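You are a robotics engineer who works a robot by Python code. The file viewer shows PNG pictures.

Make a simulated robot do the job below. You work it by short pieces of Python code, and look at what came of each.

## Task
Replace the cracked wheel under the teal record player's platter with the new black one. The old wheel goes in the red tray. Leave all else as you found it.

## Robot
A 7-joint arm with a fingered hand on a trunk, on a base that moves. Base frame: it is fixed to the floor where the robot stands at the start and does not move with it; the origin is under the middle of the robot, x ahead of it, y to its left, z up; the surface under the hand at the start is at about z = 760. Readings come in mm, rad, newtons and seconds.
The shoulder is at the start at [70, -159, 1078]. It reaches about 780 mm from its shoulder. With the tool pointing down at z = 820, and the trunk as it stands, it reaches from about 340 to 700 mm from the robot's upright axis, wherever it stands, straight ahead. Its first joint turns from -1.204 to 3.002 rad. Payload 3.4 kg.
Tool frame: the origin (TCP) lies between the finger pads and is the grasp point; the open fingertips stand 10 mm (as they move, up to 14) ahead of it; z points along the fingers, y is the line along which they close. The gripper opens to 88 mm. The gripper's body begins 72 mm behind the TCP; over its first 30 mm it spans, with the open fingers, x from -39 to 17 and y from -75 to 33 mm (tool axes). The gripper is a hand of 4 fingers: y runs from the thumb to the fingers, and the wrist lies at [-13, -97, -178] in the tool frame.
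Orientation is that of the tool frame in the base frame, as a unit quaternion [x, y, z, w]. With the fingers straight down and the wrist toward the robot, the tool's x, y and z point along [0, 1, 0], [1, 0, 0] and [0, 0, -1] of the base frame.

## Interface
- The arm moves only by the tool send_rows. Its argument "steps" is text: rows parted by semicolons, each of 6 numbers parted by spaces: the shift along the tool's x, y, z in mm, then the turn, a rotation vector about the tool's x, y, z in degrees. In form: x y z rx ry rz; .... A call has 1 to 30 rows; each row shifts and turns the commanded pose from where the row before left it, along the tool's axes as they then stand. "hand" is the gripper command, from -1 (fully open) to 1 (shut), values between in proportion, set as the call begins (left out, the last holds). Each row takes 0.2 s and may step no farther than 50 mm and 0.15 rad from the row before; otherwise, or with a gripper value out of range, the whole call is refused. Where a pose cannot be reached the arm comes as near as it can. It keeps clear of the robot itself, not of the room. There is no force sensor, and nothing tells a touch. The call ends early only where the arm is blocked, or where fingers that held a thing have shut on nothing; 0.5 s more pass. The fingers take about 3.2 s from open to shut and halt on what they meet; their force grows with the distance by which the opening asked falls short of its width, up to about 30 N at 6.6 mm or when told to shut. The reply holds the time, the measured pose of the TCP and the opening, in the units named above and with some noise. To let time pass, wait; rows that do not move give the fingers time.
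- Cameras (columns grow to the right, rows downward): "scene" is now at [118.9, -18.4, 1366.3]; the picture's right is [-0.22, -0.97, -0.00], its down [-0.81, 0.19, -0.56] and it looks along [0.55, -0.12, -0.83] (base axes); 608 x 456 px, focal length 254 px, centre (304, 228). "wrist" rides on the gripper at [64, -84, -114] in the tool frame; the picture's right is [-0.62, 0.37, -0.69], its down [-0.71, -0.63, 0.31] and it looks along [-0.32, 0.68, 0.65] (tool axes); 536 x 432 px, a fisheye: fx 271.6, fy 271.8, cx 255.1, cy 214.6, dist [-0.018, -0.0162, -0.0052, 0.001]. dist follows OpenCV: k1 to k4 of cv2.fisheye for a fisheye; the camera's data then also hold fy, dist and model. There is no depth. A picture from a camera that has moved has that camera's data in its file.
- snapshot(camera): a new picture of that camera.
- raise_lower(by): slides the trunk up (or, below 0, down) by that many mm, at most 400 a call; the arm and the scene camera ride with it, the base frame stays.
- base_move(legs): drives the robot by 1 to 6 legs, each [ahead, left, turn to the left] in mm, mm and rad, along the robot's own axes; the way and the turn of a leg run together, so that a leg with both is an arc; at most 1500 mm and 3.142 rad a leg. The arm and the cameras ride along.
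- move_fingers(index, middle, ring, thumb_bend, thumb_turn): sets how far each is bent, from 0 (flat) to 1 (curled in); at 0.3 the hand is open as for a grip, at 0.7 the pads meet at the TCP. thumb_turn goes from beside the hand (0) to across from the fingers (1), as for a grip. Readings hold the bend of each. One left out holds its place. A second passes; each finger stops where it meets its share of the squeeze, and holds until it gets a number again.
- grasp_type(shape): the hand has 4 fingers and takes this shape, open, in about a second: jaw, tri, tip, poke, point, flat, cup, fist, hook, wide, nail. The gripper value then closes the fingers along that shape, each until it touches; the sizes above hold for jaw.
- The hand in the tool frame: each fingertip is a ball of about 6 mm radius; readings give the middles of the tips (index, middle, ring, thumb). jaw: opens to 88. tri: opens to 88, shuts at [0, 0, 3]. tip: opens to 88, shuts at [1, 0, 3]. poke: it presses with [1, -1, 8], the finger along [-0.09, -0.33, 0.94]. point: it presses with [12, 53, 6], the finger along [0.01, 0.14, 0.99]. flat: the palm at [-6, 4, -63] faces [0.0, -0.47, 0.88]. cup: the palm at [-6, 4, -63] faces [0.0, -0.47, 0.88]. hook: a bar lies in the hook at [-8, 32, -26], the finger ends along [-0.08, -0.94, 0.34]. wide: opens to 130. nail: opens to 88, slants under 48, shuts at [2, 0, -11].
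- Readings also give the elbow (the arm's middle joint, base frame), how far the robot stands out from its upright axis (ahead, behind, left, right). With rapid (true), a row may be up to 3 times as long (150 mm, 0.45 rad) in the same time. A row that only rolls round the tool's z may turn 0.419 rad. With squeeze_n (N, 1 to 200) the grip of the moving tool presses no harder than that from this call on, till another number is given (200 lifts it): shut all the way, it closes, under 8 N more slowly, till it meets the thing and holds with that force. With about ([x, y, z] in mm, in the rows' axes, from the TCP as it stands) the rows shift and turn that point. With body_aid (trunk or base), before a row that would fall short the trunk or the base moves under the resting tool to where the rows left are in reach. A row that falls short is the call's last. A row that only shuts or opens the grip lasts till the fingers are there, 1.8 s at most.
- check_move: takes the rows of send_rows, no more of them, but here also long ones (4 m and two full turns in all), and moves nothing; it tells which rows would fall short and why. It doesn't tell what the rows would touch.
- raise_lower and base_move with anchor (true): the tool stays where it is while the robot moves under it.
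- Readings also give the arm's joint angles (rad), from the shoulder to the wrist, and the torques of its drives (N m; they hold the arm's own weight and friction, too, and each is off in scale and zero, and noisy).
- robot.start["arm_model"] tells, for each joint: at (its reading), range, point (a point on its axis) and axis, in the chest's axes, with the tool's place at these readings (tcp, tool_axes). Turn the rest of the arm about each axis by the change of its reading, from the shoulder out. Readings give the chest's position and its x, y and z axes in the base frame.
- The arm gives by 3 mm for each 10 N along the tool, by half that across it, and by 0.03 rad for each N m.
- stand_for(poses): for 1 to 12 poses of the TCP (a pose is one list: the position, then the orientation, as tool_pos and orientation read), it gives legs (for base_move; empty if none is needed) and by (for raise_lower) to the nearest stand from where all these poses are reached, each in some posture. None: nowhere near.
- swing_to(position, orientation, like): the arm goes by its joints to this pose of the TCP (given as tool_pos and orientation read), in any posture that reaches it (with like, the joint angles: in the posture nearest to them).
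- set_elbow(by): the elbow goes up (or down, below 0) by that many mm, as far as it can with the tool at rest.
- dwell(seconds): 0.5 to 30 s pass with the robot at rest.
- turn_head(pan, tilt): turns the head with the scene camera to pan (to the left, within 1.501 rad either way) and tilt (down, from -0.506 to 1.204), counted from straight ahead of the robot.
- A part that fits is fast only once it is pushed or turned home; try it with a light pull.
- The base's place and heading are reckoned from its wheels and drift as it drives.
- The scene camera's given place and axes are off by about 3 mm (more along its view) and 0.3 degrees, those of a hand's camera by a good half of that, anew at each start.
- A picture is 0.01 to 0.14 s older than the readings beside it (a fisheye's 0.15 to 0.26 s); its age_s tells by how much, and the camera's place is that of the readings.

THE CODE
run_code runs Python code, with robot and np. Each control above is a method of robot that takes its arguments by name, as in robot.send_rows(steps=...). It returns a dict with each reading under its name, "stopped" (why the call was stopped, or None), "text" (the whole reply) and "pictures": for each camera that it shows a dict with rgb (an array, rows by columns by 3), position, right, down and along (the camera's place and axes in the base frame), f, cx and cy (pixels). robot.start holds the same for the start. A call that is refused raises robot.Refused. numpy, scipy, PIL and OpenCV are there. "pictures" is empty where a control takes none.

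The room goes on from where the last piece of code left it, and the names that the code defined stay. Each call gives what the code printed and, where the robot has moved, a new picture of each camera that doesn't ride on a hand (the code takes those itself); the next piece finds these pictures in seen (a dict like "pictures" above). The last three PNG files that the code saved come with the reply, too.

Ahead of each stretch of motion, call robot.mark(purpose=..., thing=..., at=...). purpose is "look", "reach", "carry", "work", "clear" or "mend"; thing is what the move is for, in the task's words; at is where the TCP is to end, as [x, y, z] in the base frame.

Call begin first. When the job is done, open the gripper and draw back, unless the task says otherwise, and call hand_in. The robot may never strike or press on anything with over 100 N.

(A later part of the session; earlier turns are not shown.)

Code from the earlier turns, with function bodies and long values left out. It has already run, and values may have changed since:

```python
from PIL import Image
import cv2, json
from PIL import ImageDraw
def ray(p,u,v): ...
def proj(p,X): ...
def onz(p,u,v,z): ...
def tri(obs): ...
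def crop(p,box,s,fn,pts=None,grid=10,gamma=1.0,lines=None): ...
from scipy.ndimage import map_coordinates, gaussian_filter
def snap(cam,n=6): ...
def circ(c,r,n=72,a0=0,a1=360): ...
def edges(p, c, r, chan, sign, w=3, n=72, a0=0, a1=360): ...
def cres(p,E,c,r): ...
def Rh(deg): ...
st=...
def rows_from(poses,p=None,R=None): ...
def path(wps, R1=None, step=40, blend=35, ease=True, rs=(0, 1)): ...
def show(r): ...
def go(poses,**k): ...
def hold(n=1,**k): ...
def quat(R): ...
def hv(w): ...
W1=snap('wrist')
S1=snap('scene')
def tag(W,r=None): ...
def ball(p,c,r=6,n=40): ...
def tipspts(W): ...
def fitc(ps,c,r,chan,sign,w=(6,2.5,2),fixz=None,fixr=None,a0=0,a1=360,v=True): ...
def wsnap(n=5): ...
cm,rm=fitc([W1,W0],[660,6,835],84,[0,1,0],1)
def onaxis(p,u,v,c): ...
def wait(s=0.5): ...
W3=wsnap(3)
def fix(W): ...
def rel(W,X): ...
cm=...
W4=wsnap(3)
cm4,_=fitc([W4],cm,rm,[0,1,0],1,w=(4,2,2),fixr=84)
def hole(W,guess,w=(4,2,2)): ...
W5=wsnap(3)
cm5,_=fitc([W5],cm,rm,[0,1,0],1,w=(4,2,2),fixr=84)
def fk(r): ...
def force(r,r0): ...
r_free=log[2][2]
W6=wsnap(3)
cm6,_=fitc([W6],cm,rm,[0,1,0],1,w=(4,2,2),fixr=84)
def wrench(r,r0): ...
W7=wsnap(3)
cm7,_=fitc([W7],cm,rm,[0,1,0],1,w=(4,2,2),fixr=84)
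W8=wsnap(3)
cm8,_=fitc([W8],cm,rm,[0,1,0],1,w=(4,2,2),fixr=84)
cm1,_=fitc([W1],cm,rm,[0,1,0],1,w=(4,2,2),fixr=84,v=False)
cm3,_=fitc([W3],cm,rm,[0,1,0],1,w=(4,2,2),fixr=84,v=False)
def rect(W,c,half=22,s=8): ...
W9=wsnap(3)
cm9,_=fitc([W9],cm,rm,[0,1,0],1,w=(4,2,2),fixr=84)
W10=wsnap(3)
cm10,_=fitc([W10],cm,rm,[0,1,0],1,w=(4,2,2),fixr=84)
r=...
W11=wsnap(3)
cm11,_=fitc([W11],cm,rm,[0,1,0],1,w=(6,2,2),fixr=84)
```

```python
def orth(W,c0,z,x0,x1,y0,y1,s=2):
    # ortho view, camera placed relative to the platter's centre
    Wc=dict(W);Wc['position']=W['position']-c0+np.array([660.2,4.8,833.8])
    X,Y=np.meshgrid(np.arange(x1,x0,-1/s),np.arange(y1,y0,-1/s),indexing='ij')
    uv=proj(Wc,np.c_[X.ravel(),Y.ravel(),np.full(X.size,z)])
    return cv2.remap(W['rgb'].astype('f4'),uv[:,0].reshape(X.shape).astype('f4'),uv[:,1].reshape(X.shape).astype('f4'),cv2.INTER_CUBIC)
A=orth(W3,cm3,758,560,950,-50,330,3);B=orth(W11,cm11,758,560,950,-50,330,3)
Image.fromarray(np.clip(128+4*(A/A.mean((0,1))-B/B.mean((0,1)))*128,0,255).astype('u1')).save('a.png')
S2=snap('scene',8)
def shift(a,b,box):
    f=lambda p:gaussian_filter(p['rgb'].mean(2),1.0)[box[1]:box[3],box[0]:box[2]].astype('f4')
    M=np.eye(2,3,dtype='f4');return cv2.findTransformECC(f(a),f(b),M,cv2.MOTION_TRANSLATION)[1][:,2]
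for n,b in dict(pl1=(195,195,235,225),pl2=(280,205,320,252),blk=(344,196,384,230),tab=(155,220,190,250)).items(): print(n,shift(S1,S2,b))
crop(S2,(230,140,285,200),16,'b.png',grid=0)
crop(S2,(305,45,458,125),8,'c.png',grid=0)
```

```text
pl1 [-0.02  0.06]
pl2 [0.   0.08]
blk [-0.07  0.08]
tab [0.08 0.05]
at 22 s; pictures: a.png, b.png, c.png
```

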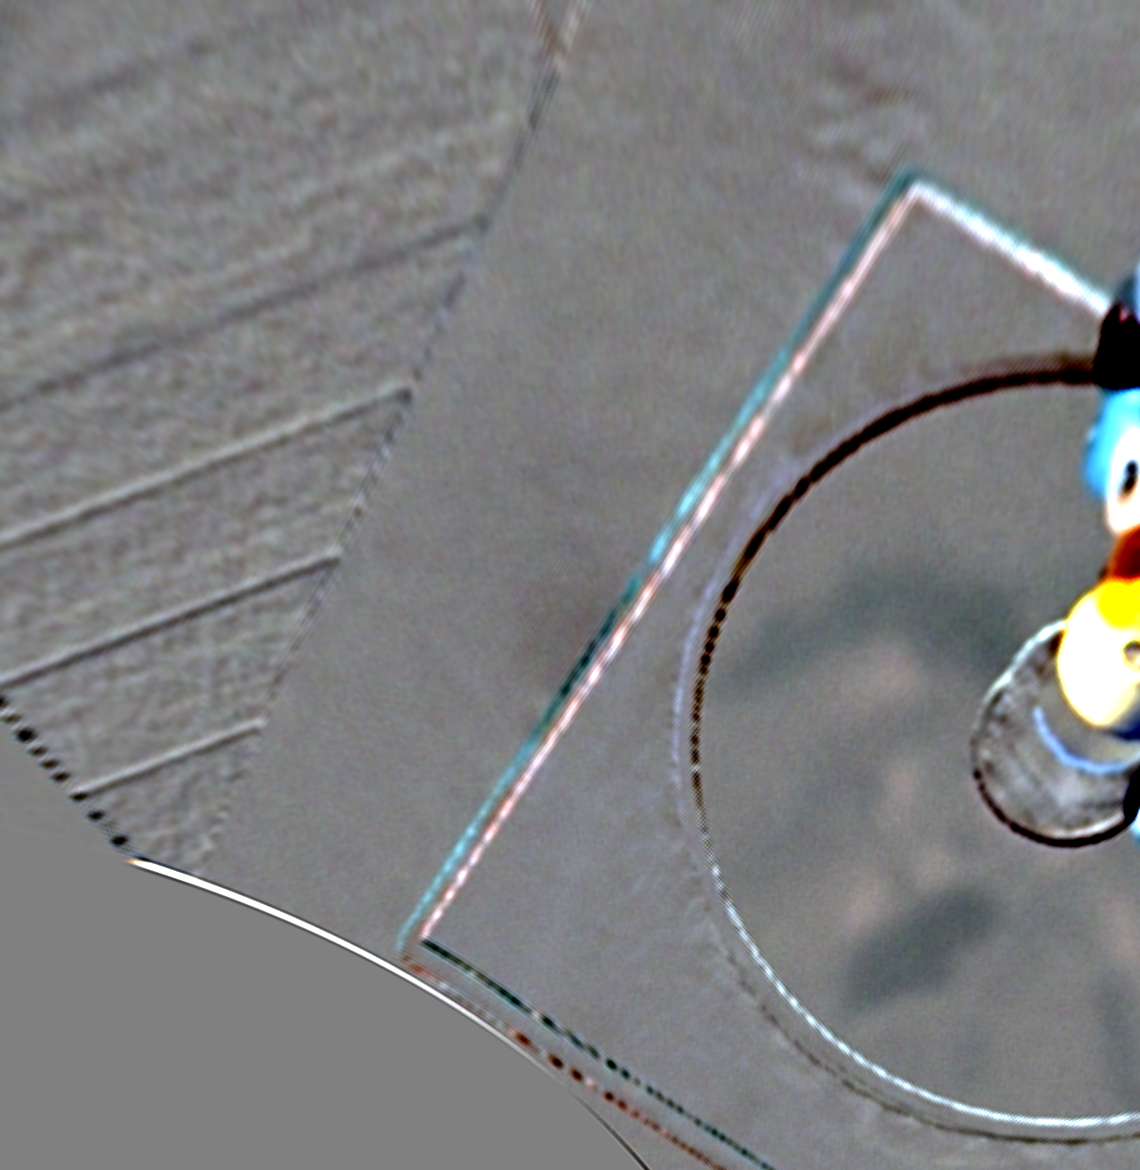

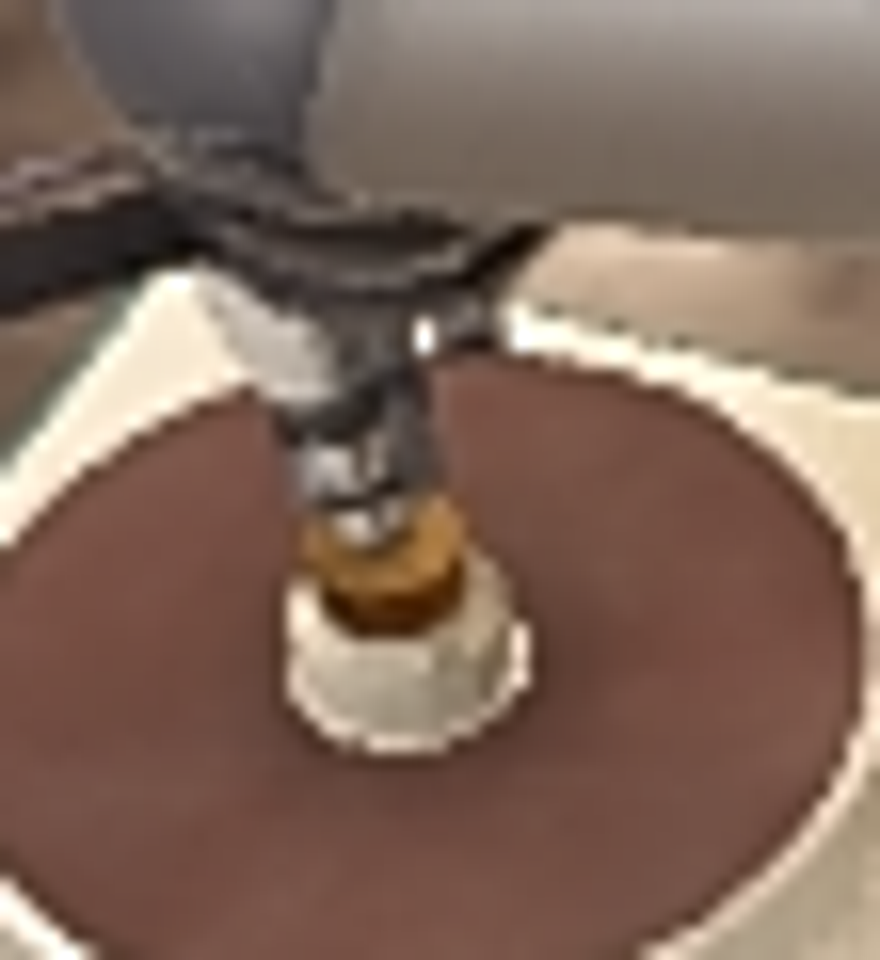

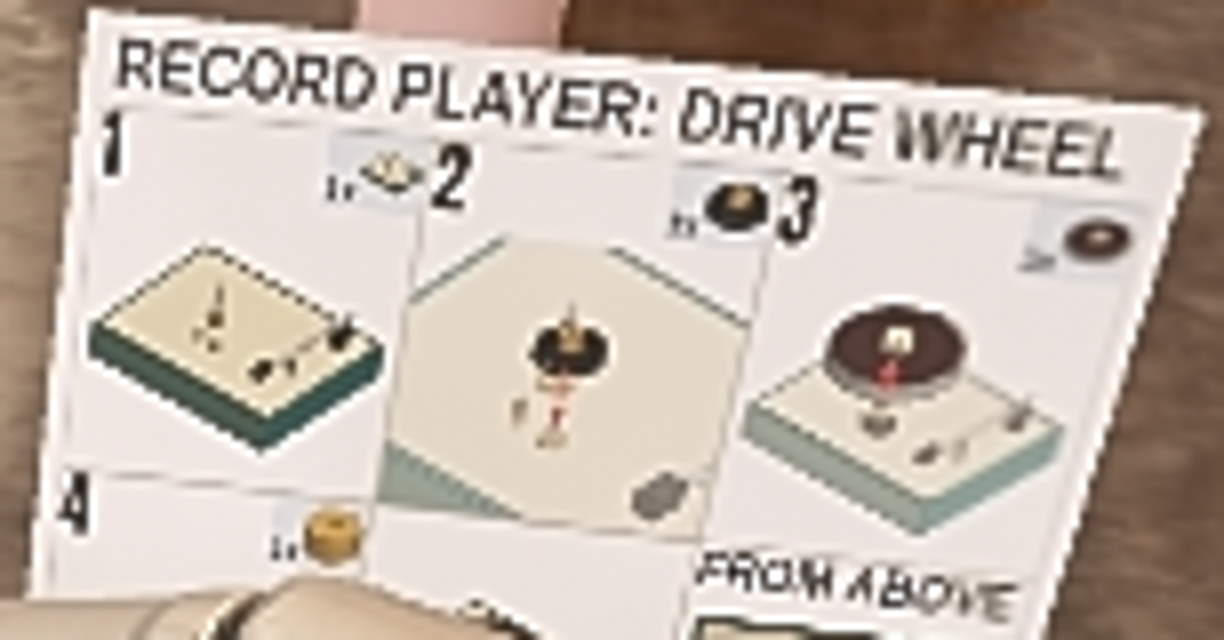

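```python
st['p']=np.array([660.0,4.4,877.6]); st['R']=Rh(0)
robot.mark(purpose='mend',thing='brass cap: grip it again',at=[660,5,860])
r=hold(1,hand=hv(40))
r=go(path([(660.0,4.3,859.0)],Rh(-22),step=9)+[((660.0,4.3,859.0),Rh(-22))])
def look(fn='a.png',box=(160,190,310,340),dz=30.8):
    W=wsnap(3); c,_=fitc([W],[660.2,4.8,833.8],84,[0,1,0],1,w=(6,2,2),fixr=84); W['mat']=c
    print('rel',rel(W,c),'base',c-W['tp'],'wrench',wrench(st['r'],r_free))
    crop(W,box,7,fn,pts=np.r_[tipspts(W),proj(W,circ(c+[0,0,dz],14))]); return W
W12=look()
```

```text
t 22.6 stopped None | pos [659.4, 4.1, 878.1] cmd [660.    4.4 877.6] | rot err [ 0.08 -0.08  0.  ] | w 38.6
  tips [[7.0, 26.0, 4.0], [-6.8, 26.4, 2.7], [-20.9, -5.9, -46.9], [-0.2, -25.6, 1.2]] bend [0.51, 0.52, 0.95, 0.55, 1.0]
  q [1.815, 0.199, 1.049, 1.119, -1.721, -0.876, 1.082] tau [14.64, -0.27, 4.94, -2.65, -0.31, 0.14, -0.02] chest [1.8, -0.2, 1077.3]
t 23.8 stopped None | pos [661.1, 7.6, 860.7] cmd [660.    4.3 859. ] | rot err [ 0.22 -0.13  0.08] | w 38.5
  tips [[7.0, 26.0, 4.0], [-6.8, 26.4, 2.7], [-20.9, -5.9, -46.9], [-0.2, -25.6, 1.2]] bend [0.51, 0.52, 0.95, 0.55, 1.0]
  q [1.791, 0.049, 0.97, 0.988, -1.724, -1.051, 1.459] tau [14.1, -0.69, 4.26, -3.13, -0.32, -0.07, -0.06] chest [1.8, -0.1, 1077.3]
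fit [660.73   6.63 833.09] 84 med res 0.11 69
rel [-1.24  0.04 27.61] base [ -0.37  -0.97 -27.61] wrench [ 0.6  -1.2  -1.06 -0.03]
at 24 s; pictures: scene, a.png
```

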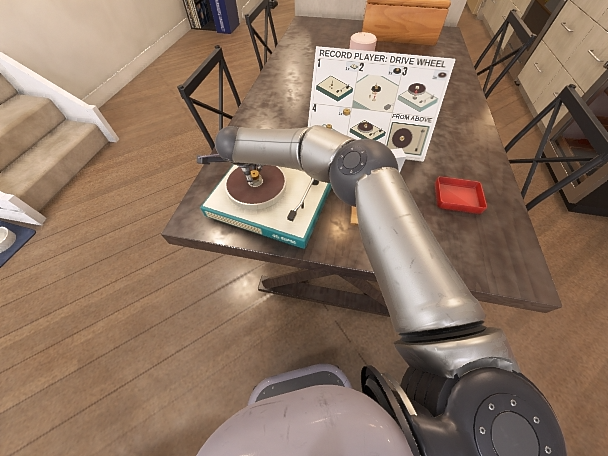

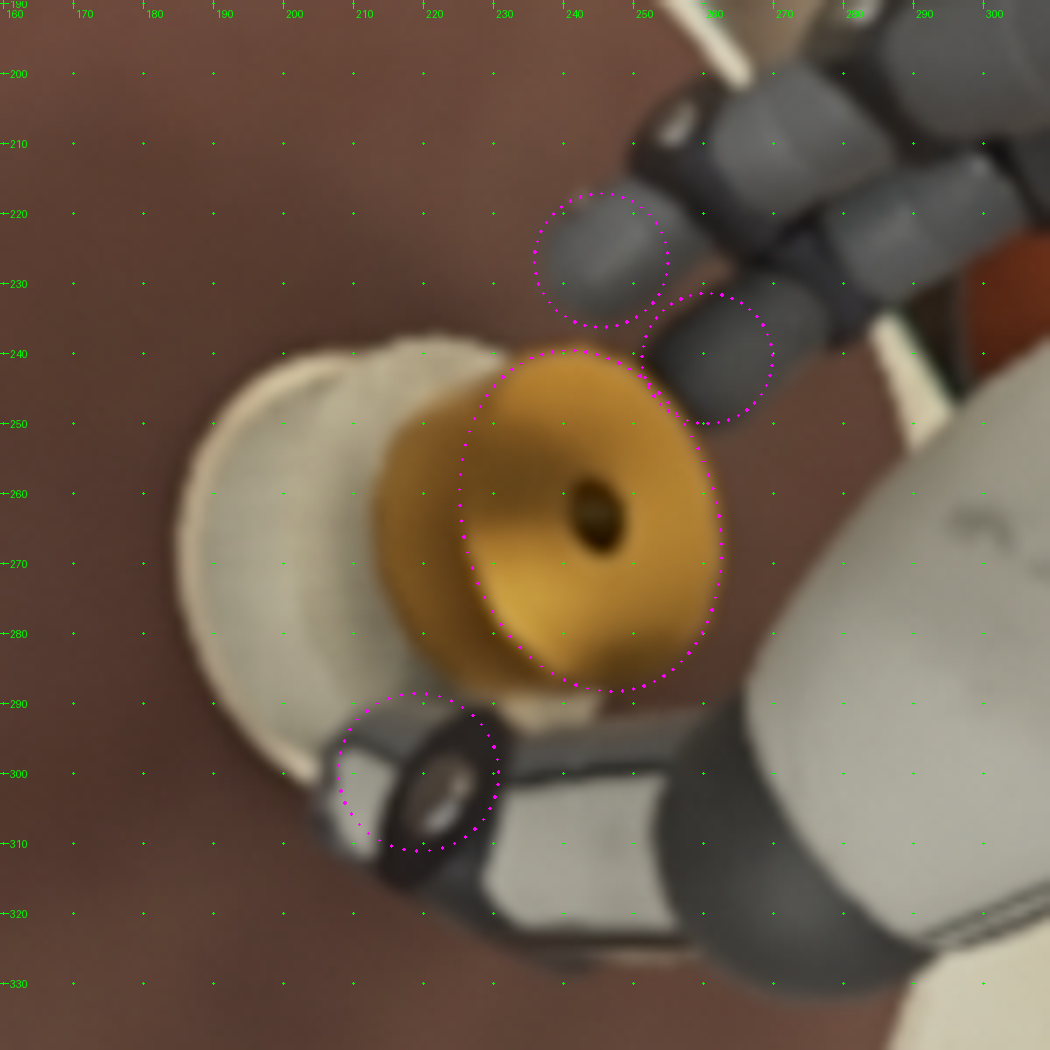

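```python
S3=snap('scene',8); crop(S3,(305,95,435,168),9,'c.png',grid=0)
P=np.array([659.7,3.6,857.8])
r=go([(P,Rh(-22)),(P,Rh(-22))],hand=1)
r=hold(1,hand=1)
W13=look()
robot.mark(purpose='work',thing='brass cap: try a turn to the left',at=[660,5,860])
P2=np.array([660.0,4.2,858.6])
r=go([(P+(P2-P)*f,Rh(-22+22*f)) for f in (.2,.47,.74,1,1)])
W14=look('b.png')
def facets(L,fn):
    im=Image.new('RGB',(1100,120*len(L)+60),'white');d=ImageDraw.Draw(im)
    for i,(W,c) in enumerate(L):
        cb=c+[0,0,18.8]
        E=edges(W,cb,14,[0,0,1],1,w=2.5,n=120,a0=40,a1=190)
        X=np.array([onz(W,u,v,cb[2]) for u,v,g in E])-cb; a=np.degrees(np.arctan2(X[:,1],X[:,0]))%360; rr=np.hypot(X[:,0],X[:,1])
        d.line([(0,60+i*120),(1100,60+i*120)],fill='gray')
        for x,y in zip(a,rr): d.ellipse([(x-40)*7-2,60+i*120-(y-14)*80-2,(x-40)*7+2,60+i*120-(y-14)*80+2],fill='red' if i%2 else 'blue')
    im.save(fn)
facets([(W3,cm3),(W11,cm11),(W12,W12['mat']),(W13,W13['mat']),(W14,W14['mat'])],'a.png')
```

```text
t 24.7 stopped None | pos [660.8, 4.6, 859.2] cmd [659.7   3.6 857.8] | rot err [ 0.22 -0.13  0.08] | w 19.6
  tips [[8.4, 16.0, 4.4], [-6.5, 15.4, 3.7], [-20.9, -5.9, -46.9], [-0.1, -18.2, 2.7]] bend [0.59, 0.61, 0.95, 0.6, 1.0]
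  q [1.791, 0.052, 0.969, 0.993, -1.724, -1.049, 1.461] tau [14.52, -0.39, 4.3, -2.53, -0.19, 0.02, -0.04] chest [1.8, -0.2, 1077.3]
t 25.6 stopped None | pos [660.5, 6.9, 858.6] cmd [659.7   3.6 857.8] | rot err [ 0.22 -0.13  0.4 ] | w 15.8
  tips [[3.2, 14.7, 3.3], [-12.8, 12.4, 2.0], [-21.5, -6.7, -50.7], [-3.4, -16.1, 2.4]] bend [0.61, 0.65, 0.99, 0.6, 1.0]
  q [1.791, 0.052, 0.969, 0.993, -1.726, -1.045, 1.461] tau [14.92, 1.84, 3.45, -2.95, -0.43, -0.68, 0.0] chest [1.7, 0.5, 1077.1]
fit [660.97   6.86 833.87] 84 med res 0.1 66
rel [-0.02  0.44 24.73] base [  0.47  -0.04 -24.73] wrench [-0.8  -3.71 -0.19 -0.17]
t 27.0 stopped None | pos [661.1, 1.4, 859.2] cmd [660.    4.2 858.6] | rot err [-0.24  0.08 -0.49] | w 13.4
  tips [[7.4, 15.8, 3.7], [-9.3, 9.9, 2.5], [-21.2, -3.8, -56.1], [3.5, -15.6, 1.9]] bend [0.6, 0.67, 1.0, 0.6, 0.99]
  q [1.794, 0.185, 1.009, 1.108, -1.733, -0.843, 1.115] tau [15.33, -2.82, 7.46, -2.01, -0.04, 1.3, -0.02] chest [2.0, -1.4, 1076.9]
fit [661.42   4.36 834.31] 84 med res 0.1 69
rel [ 3.02  0.36 24.88] base [  0.32   2.96 -24.89] wrench [0.86 5.15 1.75 0.17]
at 27 s; pictures: scene, c.png, b.png, a.png
```

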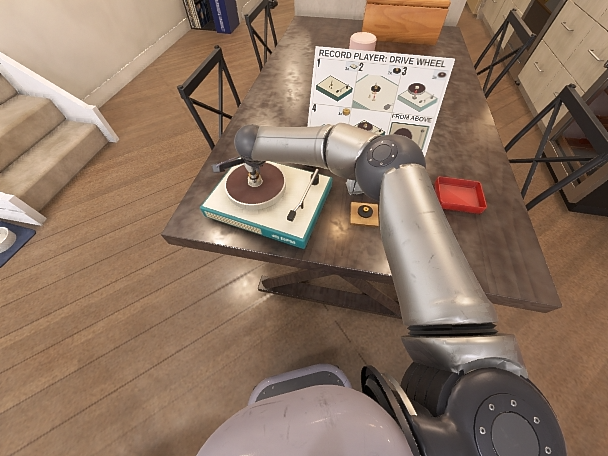

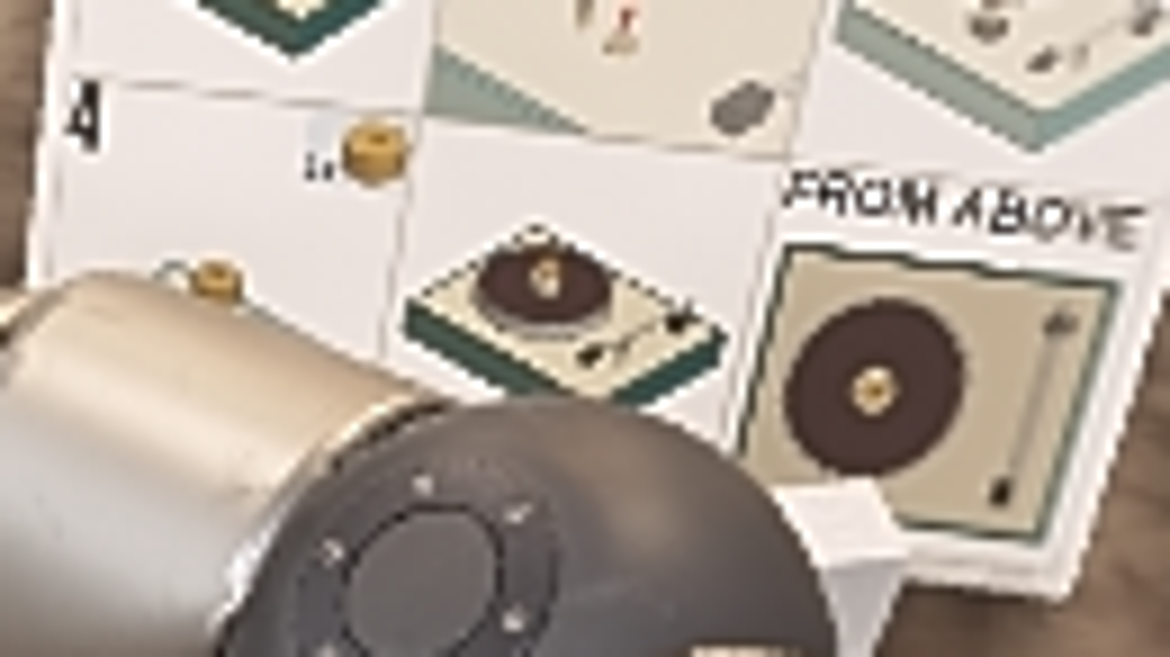

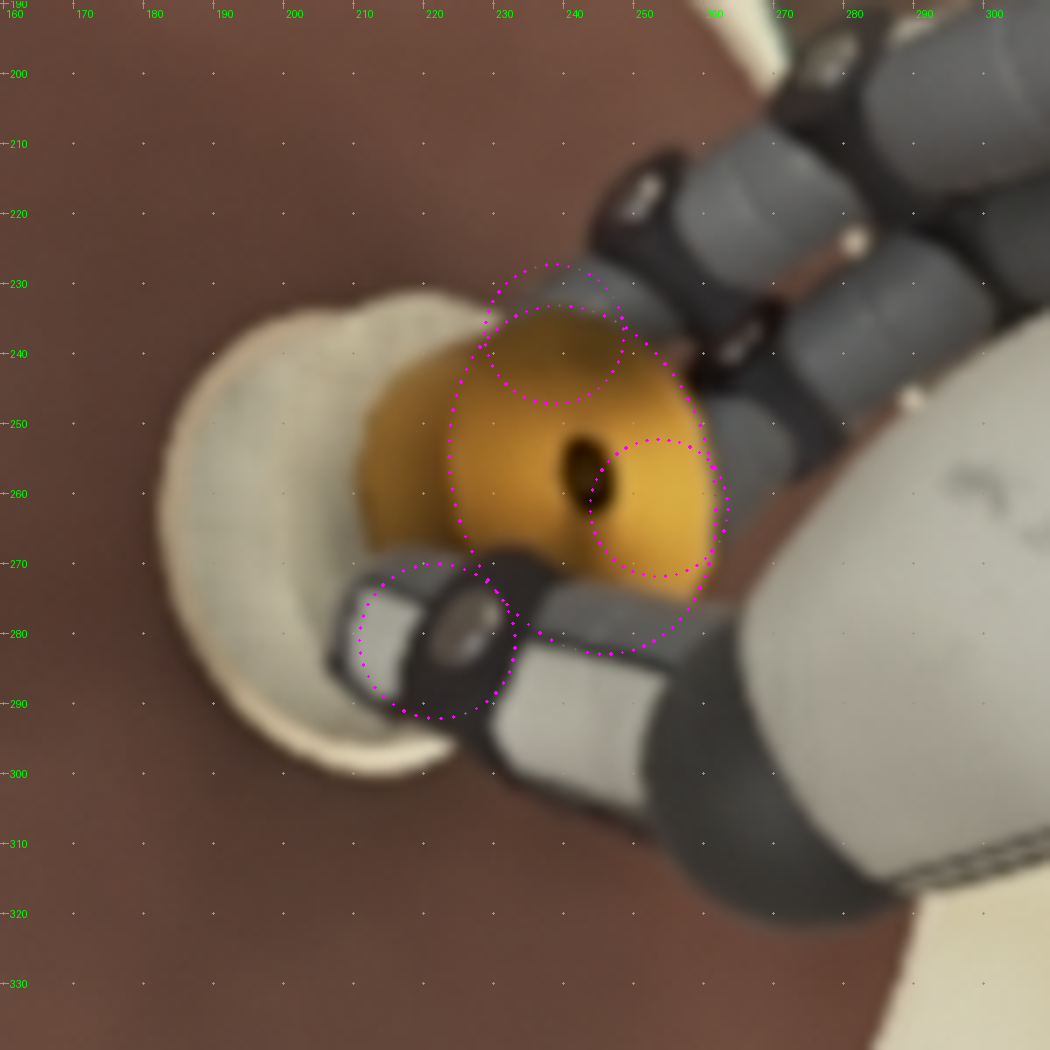

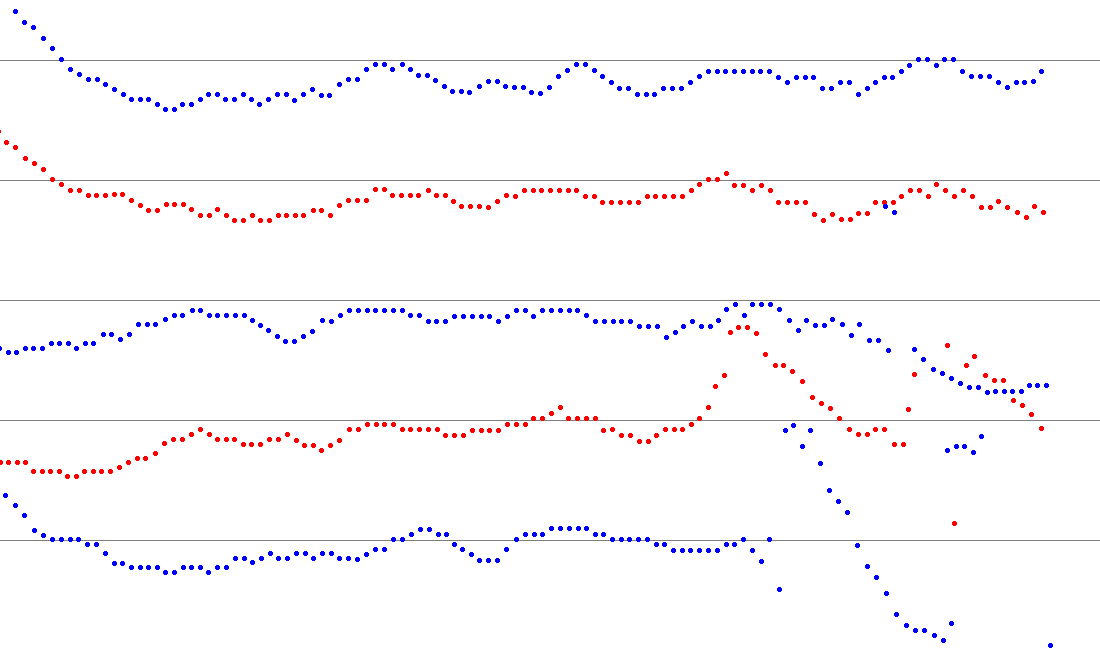

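```python
crop(W13,(160,190,310,340),7,'c.png',pts=tipspts(W13))
robot.mark(purpose='work',thing='brass cap: pull it off the spindle',at=[660,5,870])
r=go([((660.0,4.0,862.5),Rh(-2)),((659.9,4.0,866),Rh(-4)),((659.8,4.0,868.5),Rh(-5))])
W15=look()
```

```text
t 28.1 stopped None | pos [661.8, 1.8, 862.1] cmd [659.8   4.  868.5] | rot err [-0.07  0.25 -0.11] | w 10.9
  tips [[10.6, 12.8, 3.2], [-4.4, 14.1, 3.4], [-21.2, -3.8, -56.1], [-6.9, -13.3, 0.5]] bend [0.62, 0.63, 1.0, 0.61, 1.0]
  q [1.812, 0.161, 0.997, 1.105, -1.731, -0.888, 1.203] tau [21.47, -2.49, 9.75, -3.92, -0.58, 1.01, 0.1] chest [3.7, -2.4, 1076.3]
fit [660.89   0.56 834.44] 84 med res 0.12 69
rel [-1.31 -0.64 27.66] base [ -0.91  -1.24 -27.66] wrench [-2.86  2.87 13.86 -0.  ]
at 28 s; pictures: scene, c.png, a.png
```

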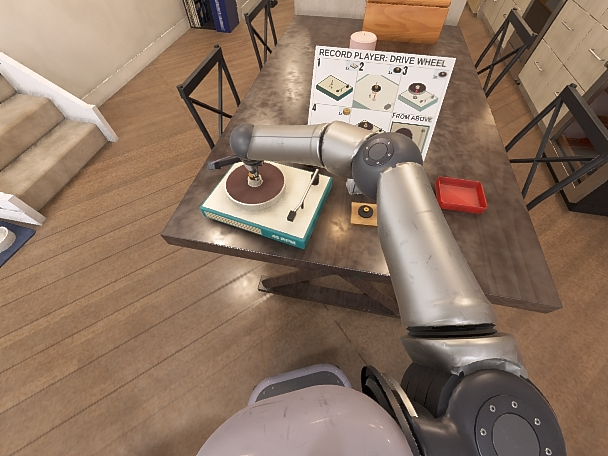

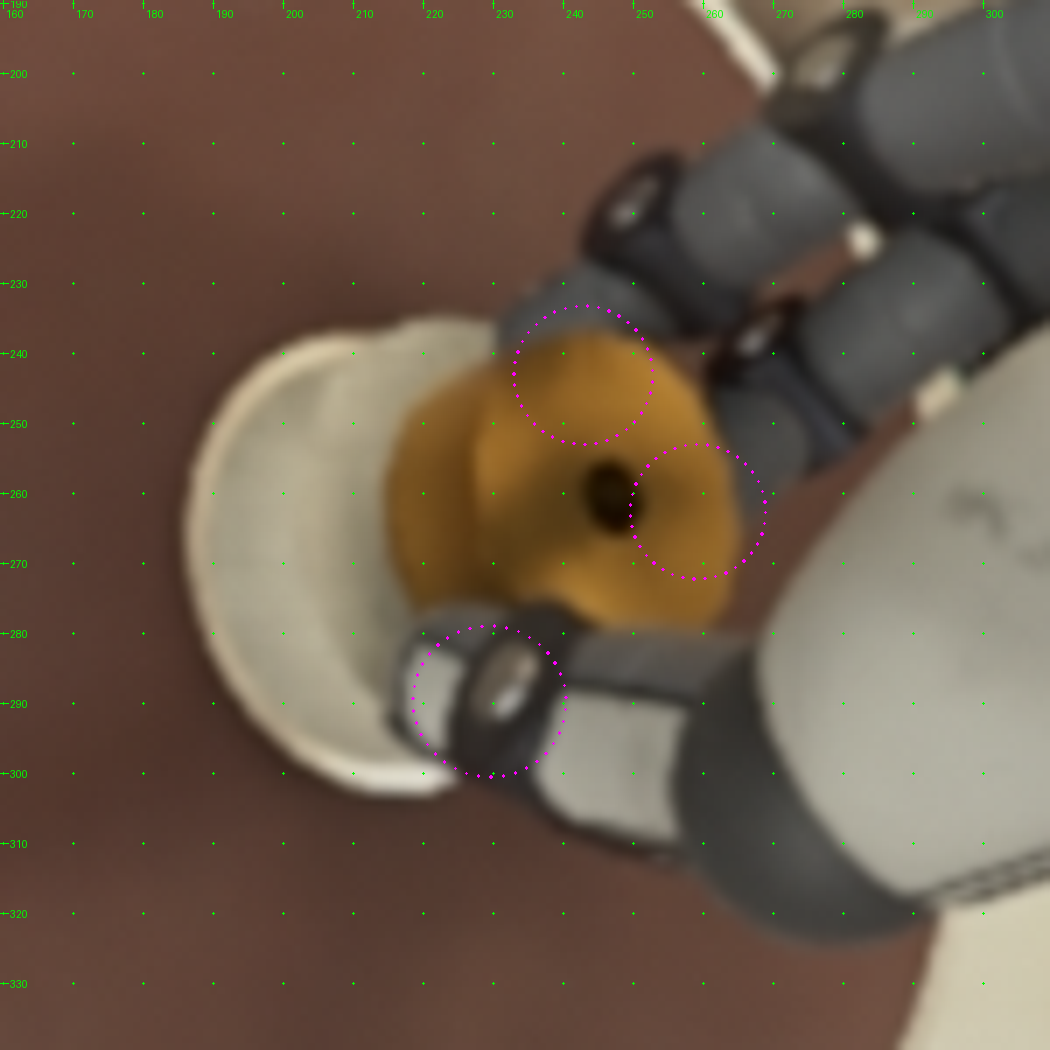

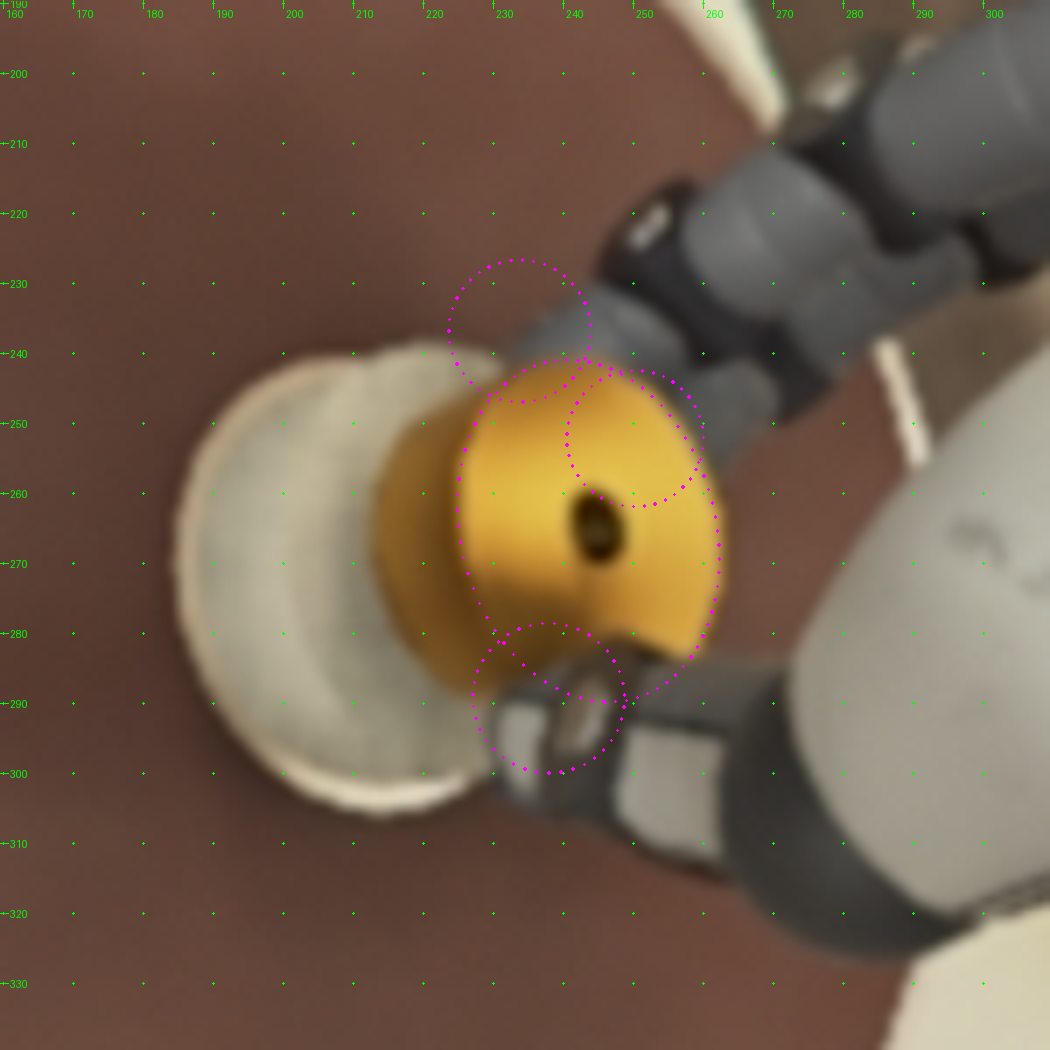

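```python
def phase(W,c,a0,a1,N=14):
    cb=c+[0,0,18.8]
    E=edges(W,cb,14,[0,0,1],1,w=2.5,n=100,a0=a0,a1=a1)
    X=np.array([onz(W,u,v,cb[2]) for u,v,g in E])-cb; a=np.arctan2(X[:,1],X[:,0]); rr=np.hypot(X[:,0],X[:,1])
    A=np.c_[np.ones_like(a),np.cos(a),np.sin(a),np.cos(N*a),np.sin(N*a)]; k=np.linalg.lstsq(A,rr,rcond=None)[0]
    return round(np.degrees(np.arctan2(k[4],k[3])/N)%(360/N),1),round(np.hypot(k[3],k[4]),3),round(np.std(A@k-rr),3)
def head(W): return np.degrees(np.arctan2(W['tR'][1,1],W['tR'][0,1]))
LL=[(1,W1,cm1),(3,W3,cm3),(4,W4,cm4),(5,W5,cm5),(6,W6,cm6),(7,W7,cm7),(8,W8,cm8),(9,W9,cm9),(10,W10,cm10),(11,W11,cm11)]+[(i,W,W['mat']) for i,W in ((12,W12),(13,W13),(14,W14),(15,W15))]
for i,W,c in LL:
    h=head(W); cc,uv=hole(W,c+[0,0,30.8],w=(2,2))
    print(i,round(h),phase(W,c,h+62,h+(138 if i==14 else 148)),onaxis(W,*uv,c)-c)
S4=snap('scene',8)
for n,b in dict(pl1=(195,195,235,225),pl2=(280,205,320,252),tab=(155,220,190,250)).items(): print(n,shift(S1,S4,b))
```

```text
1 0 (np.float64(18.8), np.float64(0.089), np.float64(0.05)) [ 0.04  0.06 30.93]
3 0 (np.float64(18.0), np.float64(0.118), np.float64(0.085)) [ 0.    0.   30.75]
4 0 (np.float64(18.5), np.float64(0.095), np.float64(0.073)) [-0.   -0.   30.56]
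5 0 (np.float64(16.5), np.float64(0.111), np.float64(0.067)) [ 0.02  0.02 30.84]
6 0 (np.float64(18.3), np.float64(0.072), np.float64(0.076)) [-0.01 -0.01 30.63]
7 12 (np.float64(18.6), np.float64(0.094), np.float64(0.086)) [ 0.05  0.11 30.54]
8 0 (np.float64(17.0), np.float64(0.161), np.float64(0.05)) [ 0.07  0.09 30.69]
9 0 (np.float64(16.3), np.float64(0.09), np.float64(0.071)) [ 0.08  0.1  30.42]
10 0 (np.float64(18.3), np.float64(0.101), np.float64(0.069)) [-0.14 -0.18 30.61]
11 0 (np.float64(15.8), np.float64(0.096), np.float64(0.062)) [ 0.07  0.09 30.84]
12 -22 (np.float64(16.0), np.float64(0.099), np.float64(0.076)) [ 0.21  0.12 30.83]
13 -22 (np.float64(16.6), np.float64(0.114), np.float64(0.059)) [ 0.11  0.07 30.66]
14 -1 (np.float64(20.5), np.float64(0.08), np.float64(0.079)) [ 0.13  0.17 30.67]
15 -5 (np.float64(25.0), np.float64(0.104), np.float64(0.051)) [ 0.06  0.06 31.05]
pl1 [-0.65  0.35]
pl2 [-0.19  0.48]
tab [-0.46  0.39]
at 28 s; pictures: none, as the robot has not moved
```

```python
for h in (45,60,70,80,90,-45,-55,-65):
    print(h,robot.check_move(steps=rows_from([((660,4,862),Rh(h))]))['text'].split('\n')[0][:150])
robot.mark(purpose='work',thing='brass cap: turn it loose',at=[660,5,862])
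P=np.array([660.0,4.2,861.5])
r=go([((659.9,4.1,864),Rh(-3))]+[(P,Rh(a)) for a in (3,11,19,26,30,30)],hand=1,squeeze_n=17)
def capinfo(W):
    c=W['mat'];h=head(W); cc,uv=hole(W,c+[0,0,W.get('dz',31)],w=(3,2,2)); top=onaxis(W,*uv,c)-c
    print('head',round(h,1),'phase',phase(W,c+[0,0,top[2]-30.8],h+62,h+142),'top',top)
W16=look();capinfo(W16)
```

```text
45 every row is in reach
60 every row is in reach
70 every row is in reach
80 would fall short: row 1 (row 1: the arm is stretched; short by 1.0 mm and 0.14 rad; no clear posture reaches the last pose from here; it does with the
90 would fall short: row 1 (row 1: the arm is stretched; short by 2.0 mm and 0.314 rad; no clear posture reaches the last pose from here; it does with th
-45 every row is in reach
-55 every row is in reach
-65 would fall short: row 1 (row 1: the arm is stretched; short by 3.0 mm and 0.157 rad; no clear posture reaches the last pose from here; it does with th
t 29.9 stopped None | pos [663.3, 1.3, 861.0] cmd [660.    4.2 861.5] | rot err [-0.27 -0.24 -0.41] | w 14.0
  tips [[8.2, 15.5, 4.4], [-7.6, 11.7, 2.1], [-21.2, -3.8, -56.1], [0.6, -16.5, 1.4]] bend [0.6, 0.66, 1.0, 0.61, 1.0]
  q [1.702, 0.3, 1.178, 1.052, -1.454, -0.696, 0.269] tau [14.33, -4.5, 7.73, 1.02, 1.01, 0.78, 0.18] chest [1.4, -1.1, 1077.7]
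fit [661.44   4.77 833.08] 84 med res 0.1 66
rel [ 4.06  0.01 27.9 ] base [ -1.86   3.47 -27.92] wrench [-4.7   7.65  1.89  0.07]
head 29.7 phase (np.float64(16.5), np.float64(0.116), np.float64(0.057)) top [ 0.05  0.45 30.83]
at 30 s; pictures: scene, a.png
```

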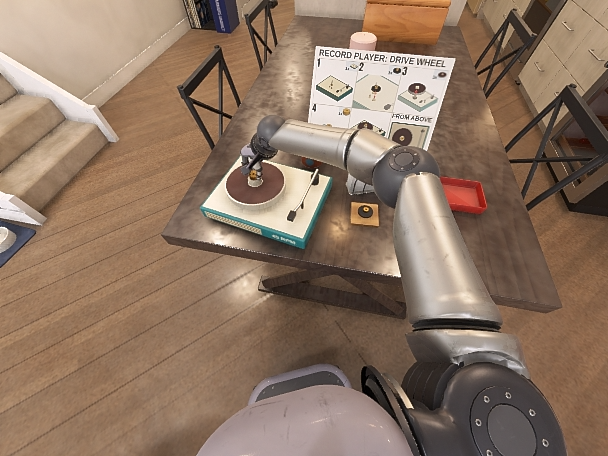

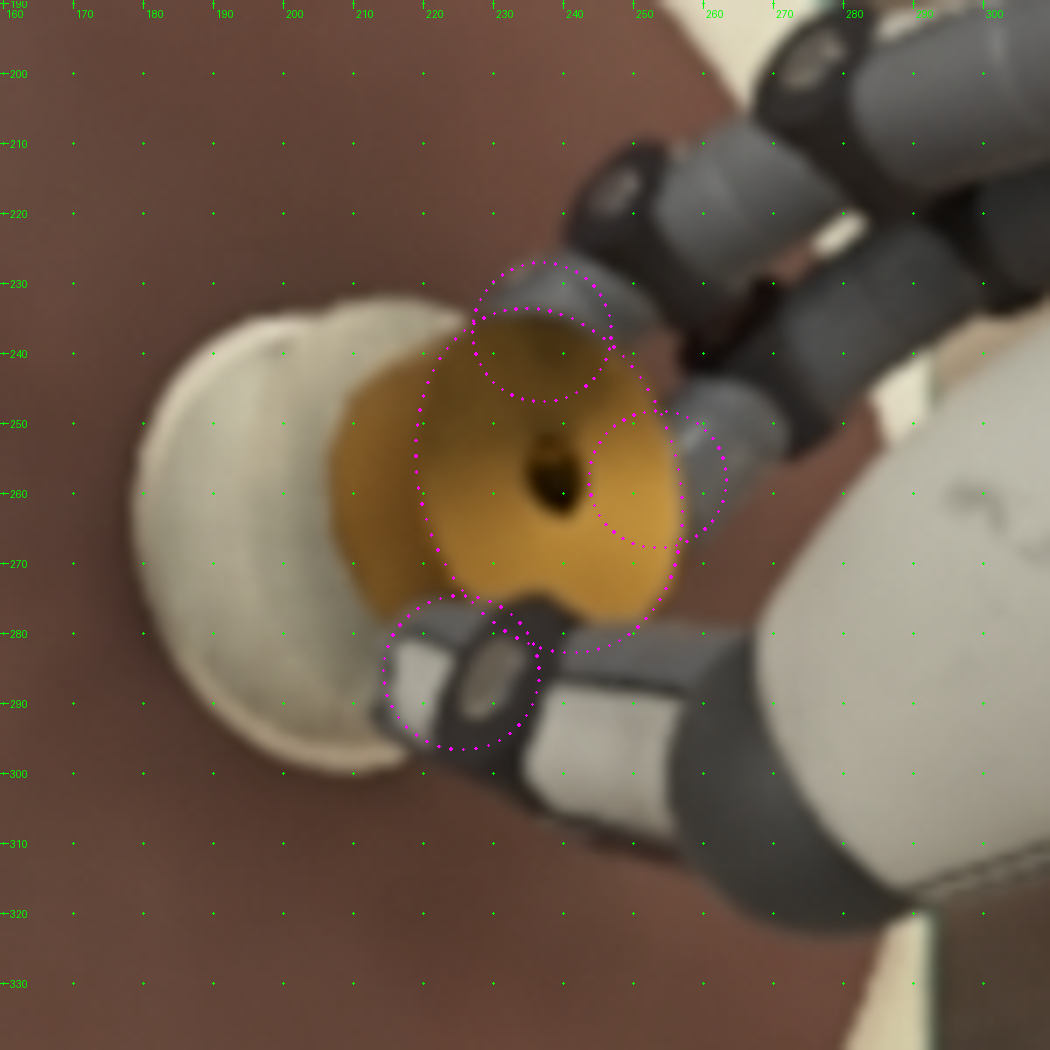

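```python
P=np.array([661.6,2.2,861.5])
r=go([((660.8,3.2,861.5),Rh(36)),(P,Rh(42)),(P,Rh(42))])
W17=look();capinfo(W17)
```

```text
t 30.9 stopped None | pos [664.8, 1.2, 861.1] cmd [661.6   2.2 861.5] | rot err [-0.2  -0.16 -0.16] | w 14.0
  tips [[8.2, 15.5, 4.4], [-7.9, 10.8, 2.1], [-21.2, -3.8, -56.1], [0.7, -15.8, 1.6]] bend [0.6, 0.66, 1.0, 0.61, 1.0]
  q [1.627, 0.3, 1.304, 0.939, -1.283, -0.759, -0.162] tau [14.36, -3.54, 6.55, 0.61, 0.82, -0.08, 0.1] chest [2.7, -2.5, 1077.5]
fit [661.91   4.64 833.28] 84 med res 0.09 69
rel [ 4.51  0.12 27.82] base [ -2.89   3.44 -27.82] wrench [-5.47  4.81  1.77  0.11]
head 41.9 phase (np.float64(4.7), np.float64(0.097), np.float64(0.073)) top [-0.01  0.07 30.74]
at 31 s; pictures: scene, a.png
```

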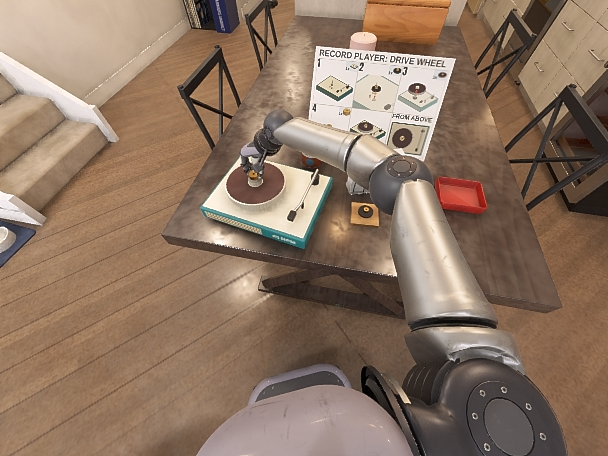

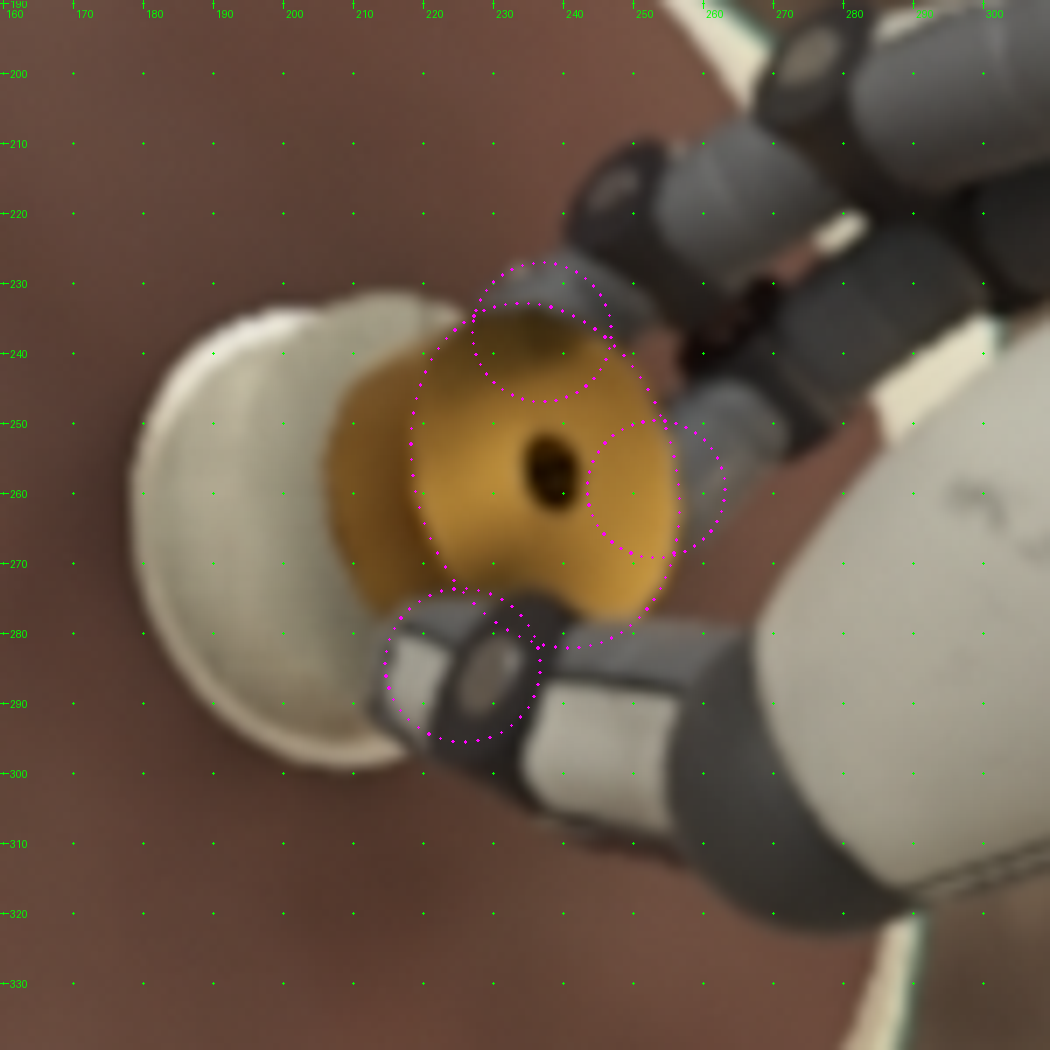

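```python
P=np.array([662.2,3.4,865.0])
r=go([((661.7,2.4,863.5),Rh(47)),((661.8,2.7,865),Rh(54)),((662,3.0,865),Rh(61)),(P,Rh(66)),(P,Rh(69)),(P,Rh(69))])
W18=look();capinfo(W18)
```

```text
t 32.6 stopped None | pos [665.3, 4.2, 862.9] cmd [662.2   3.4 865. ] | rot err [-0.27 -0.18 -0.2 ] | w 13.1
  tips [[7.1, 16.4, 4.5], [-7.3, 12.3, 2.5], [-21.2, -3.8, -56.1], [0.8, -15.3, 2.4]] bend [0.6, 0.65, 1.0, 0.62, 1.0]
  q [1.517, 0.056, 1.536, 0.344, -1.005, -1.134, -1.058] tau [18.22, -1.71, 3.83, 0.73, 0.87, -0.81, 0.15] chest [3.1, -0.5, 1077.4]
fit [661.05   5.79 834.1 ] 84 med res 0.1 68
rel [ 4.61  0.03 28.79] base [ -4.25   1.59 -28.8 ] wrench [-6.1   2.84  4.03  0.1 ]
head 68.8 phase (np.float64(3.3), np.float64(0.084), np.float64(0.061)) top [-0.16  0.24 30.85]
at 33 s; pictures: scene, a.png
```

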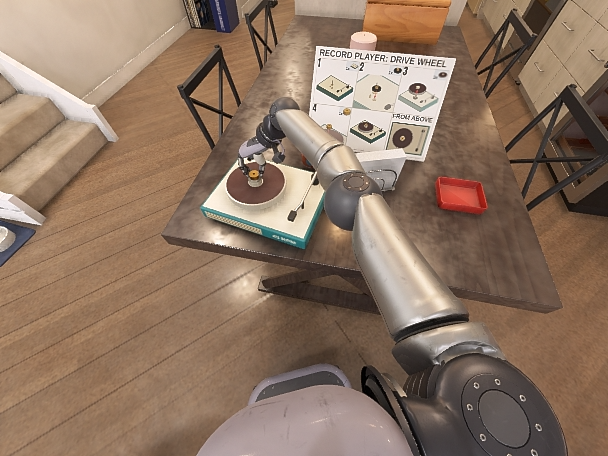

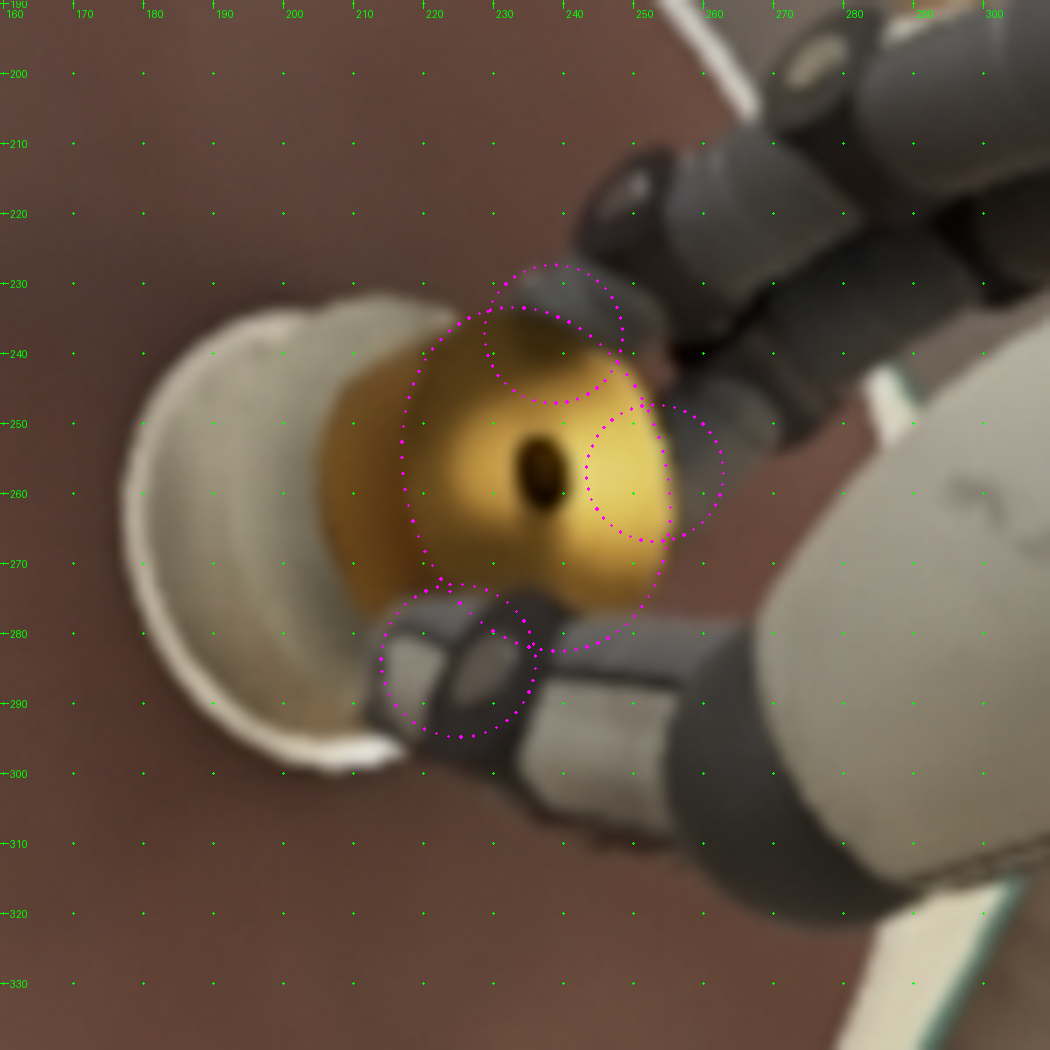

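```python
def matview(W,c):
    a=rect(W,c,95,2.5); g=a[...,0]; g=gaussian_filter(g,2.0); g=g/gaussian_filter(g,18)
    return np.clip(128+(g-1)*1500,0,255)
Image.fromarray(np.vstack([np.hstack([matview(W3,cm3),matview(W12,W12['mat']),matview(W14,W14['mat'])]),np.hstack([matview(W15,W15['mat']),matview(W16,W16['mat']),matview(W18,W18['mat'])])]).astype('u1')).save('a.png')
S5=snap('scene',8); crop(S5,(305,95,435,168),9,'b.png',grid=0)
crop(W18,(0,0,536,432),2.2,'c.png',grid=0)
```

```text
at 33 s; pictures: a.png, b.png, c.png
```

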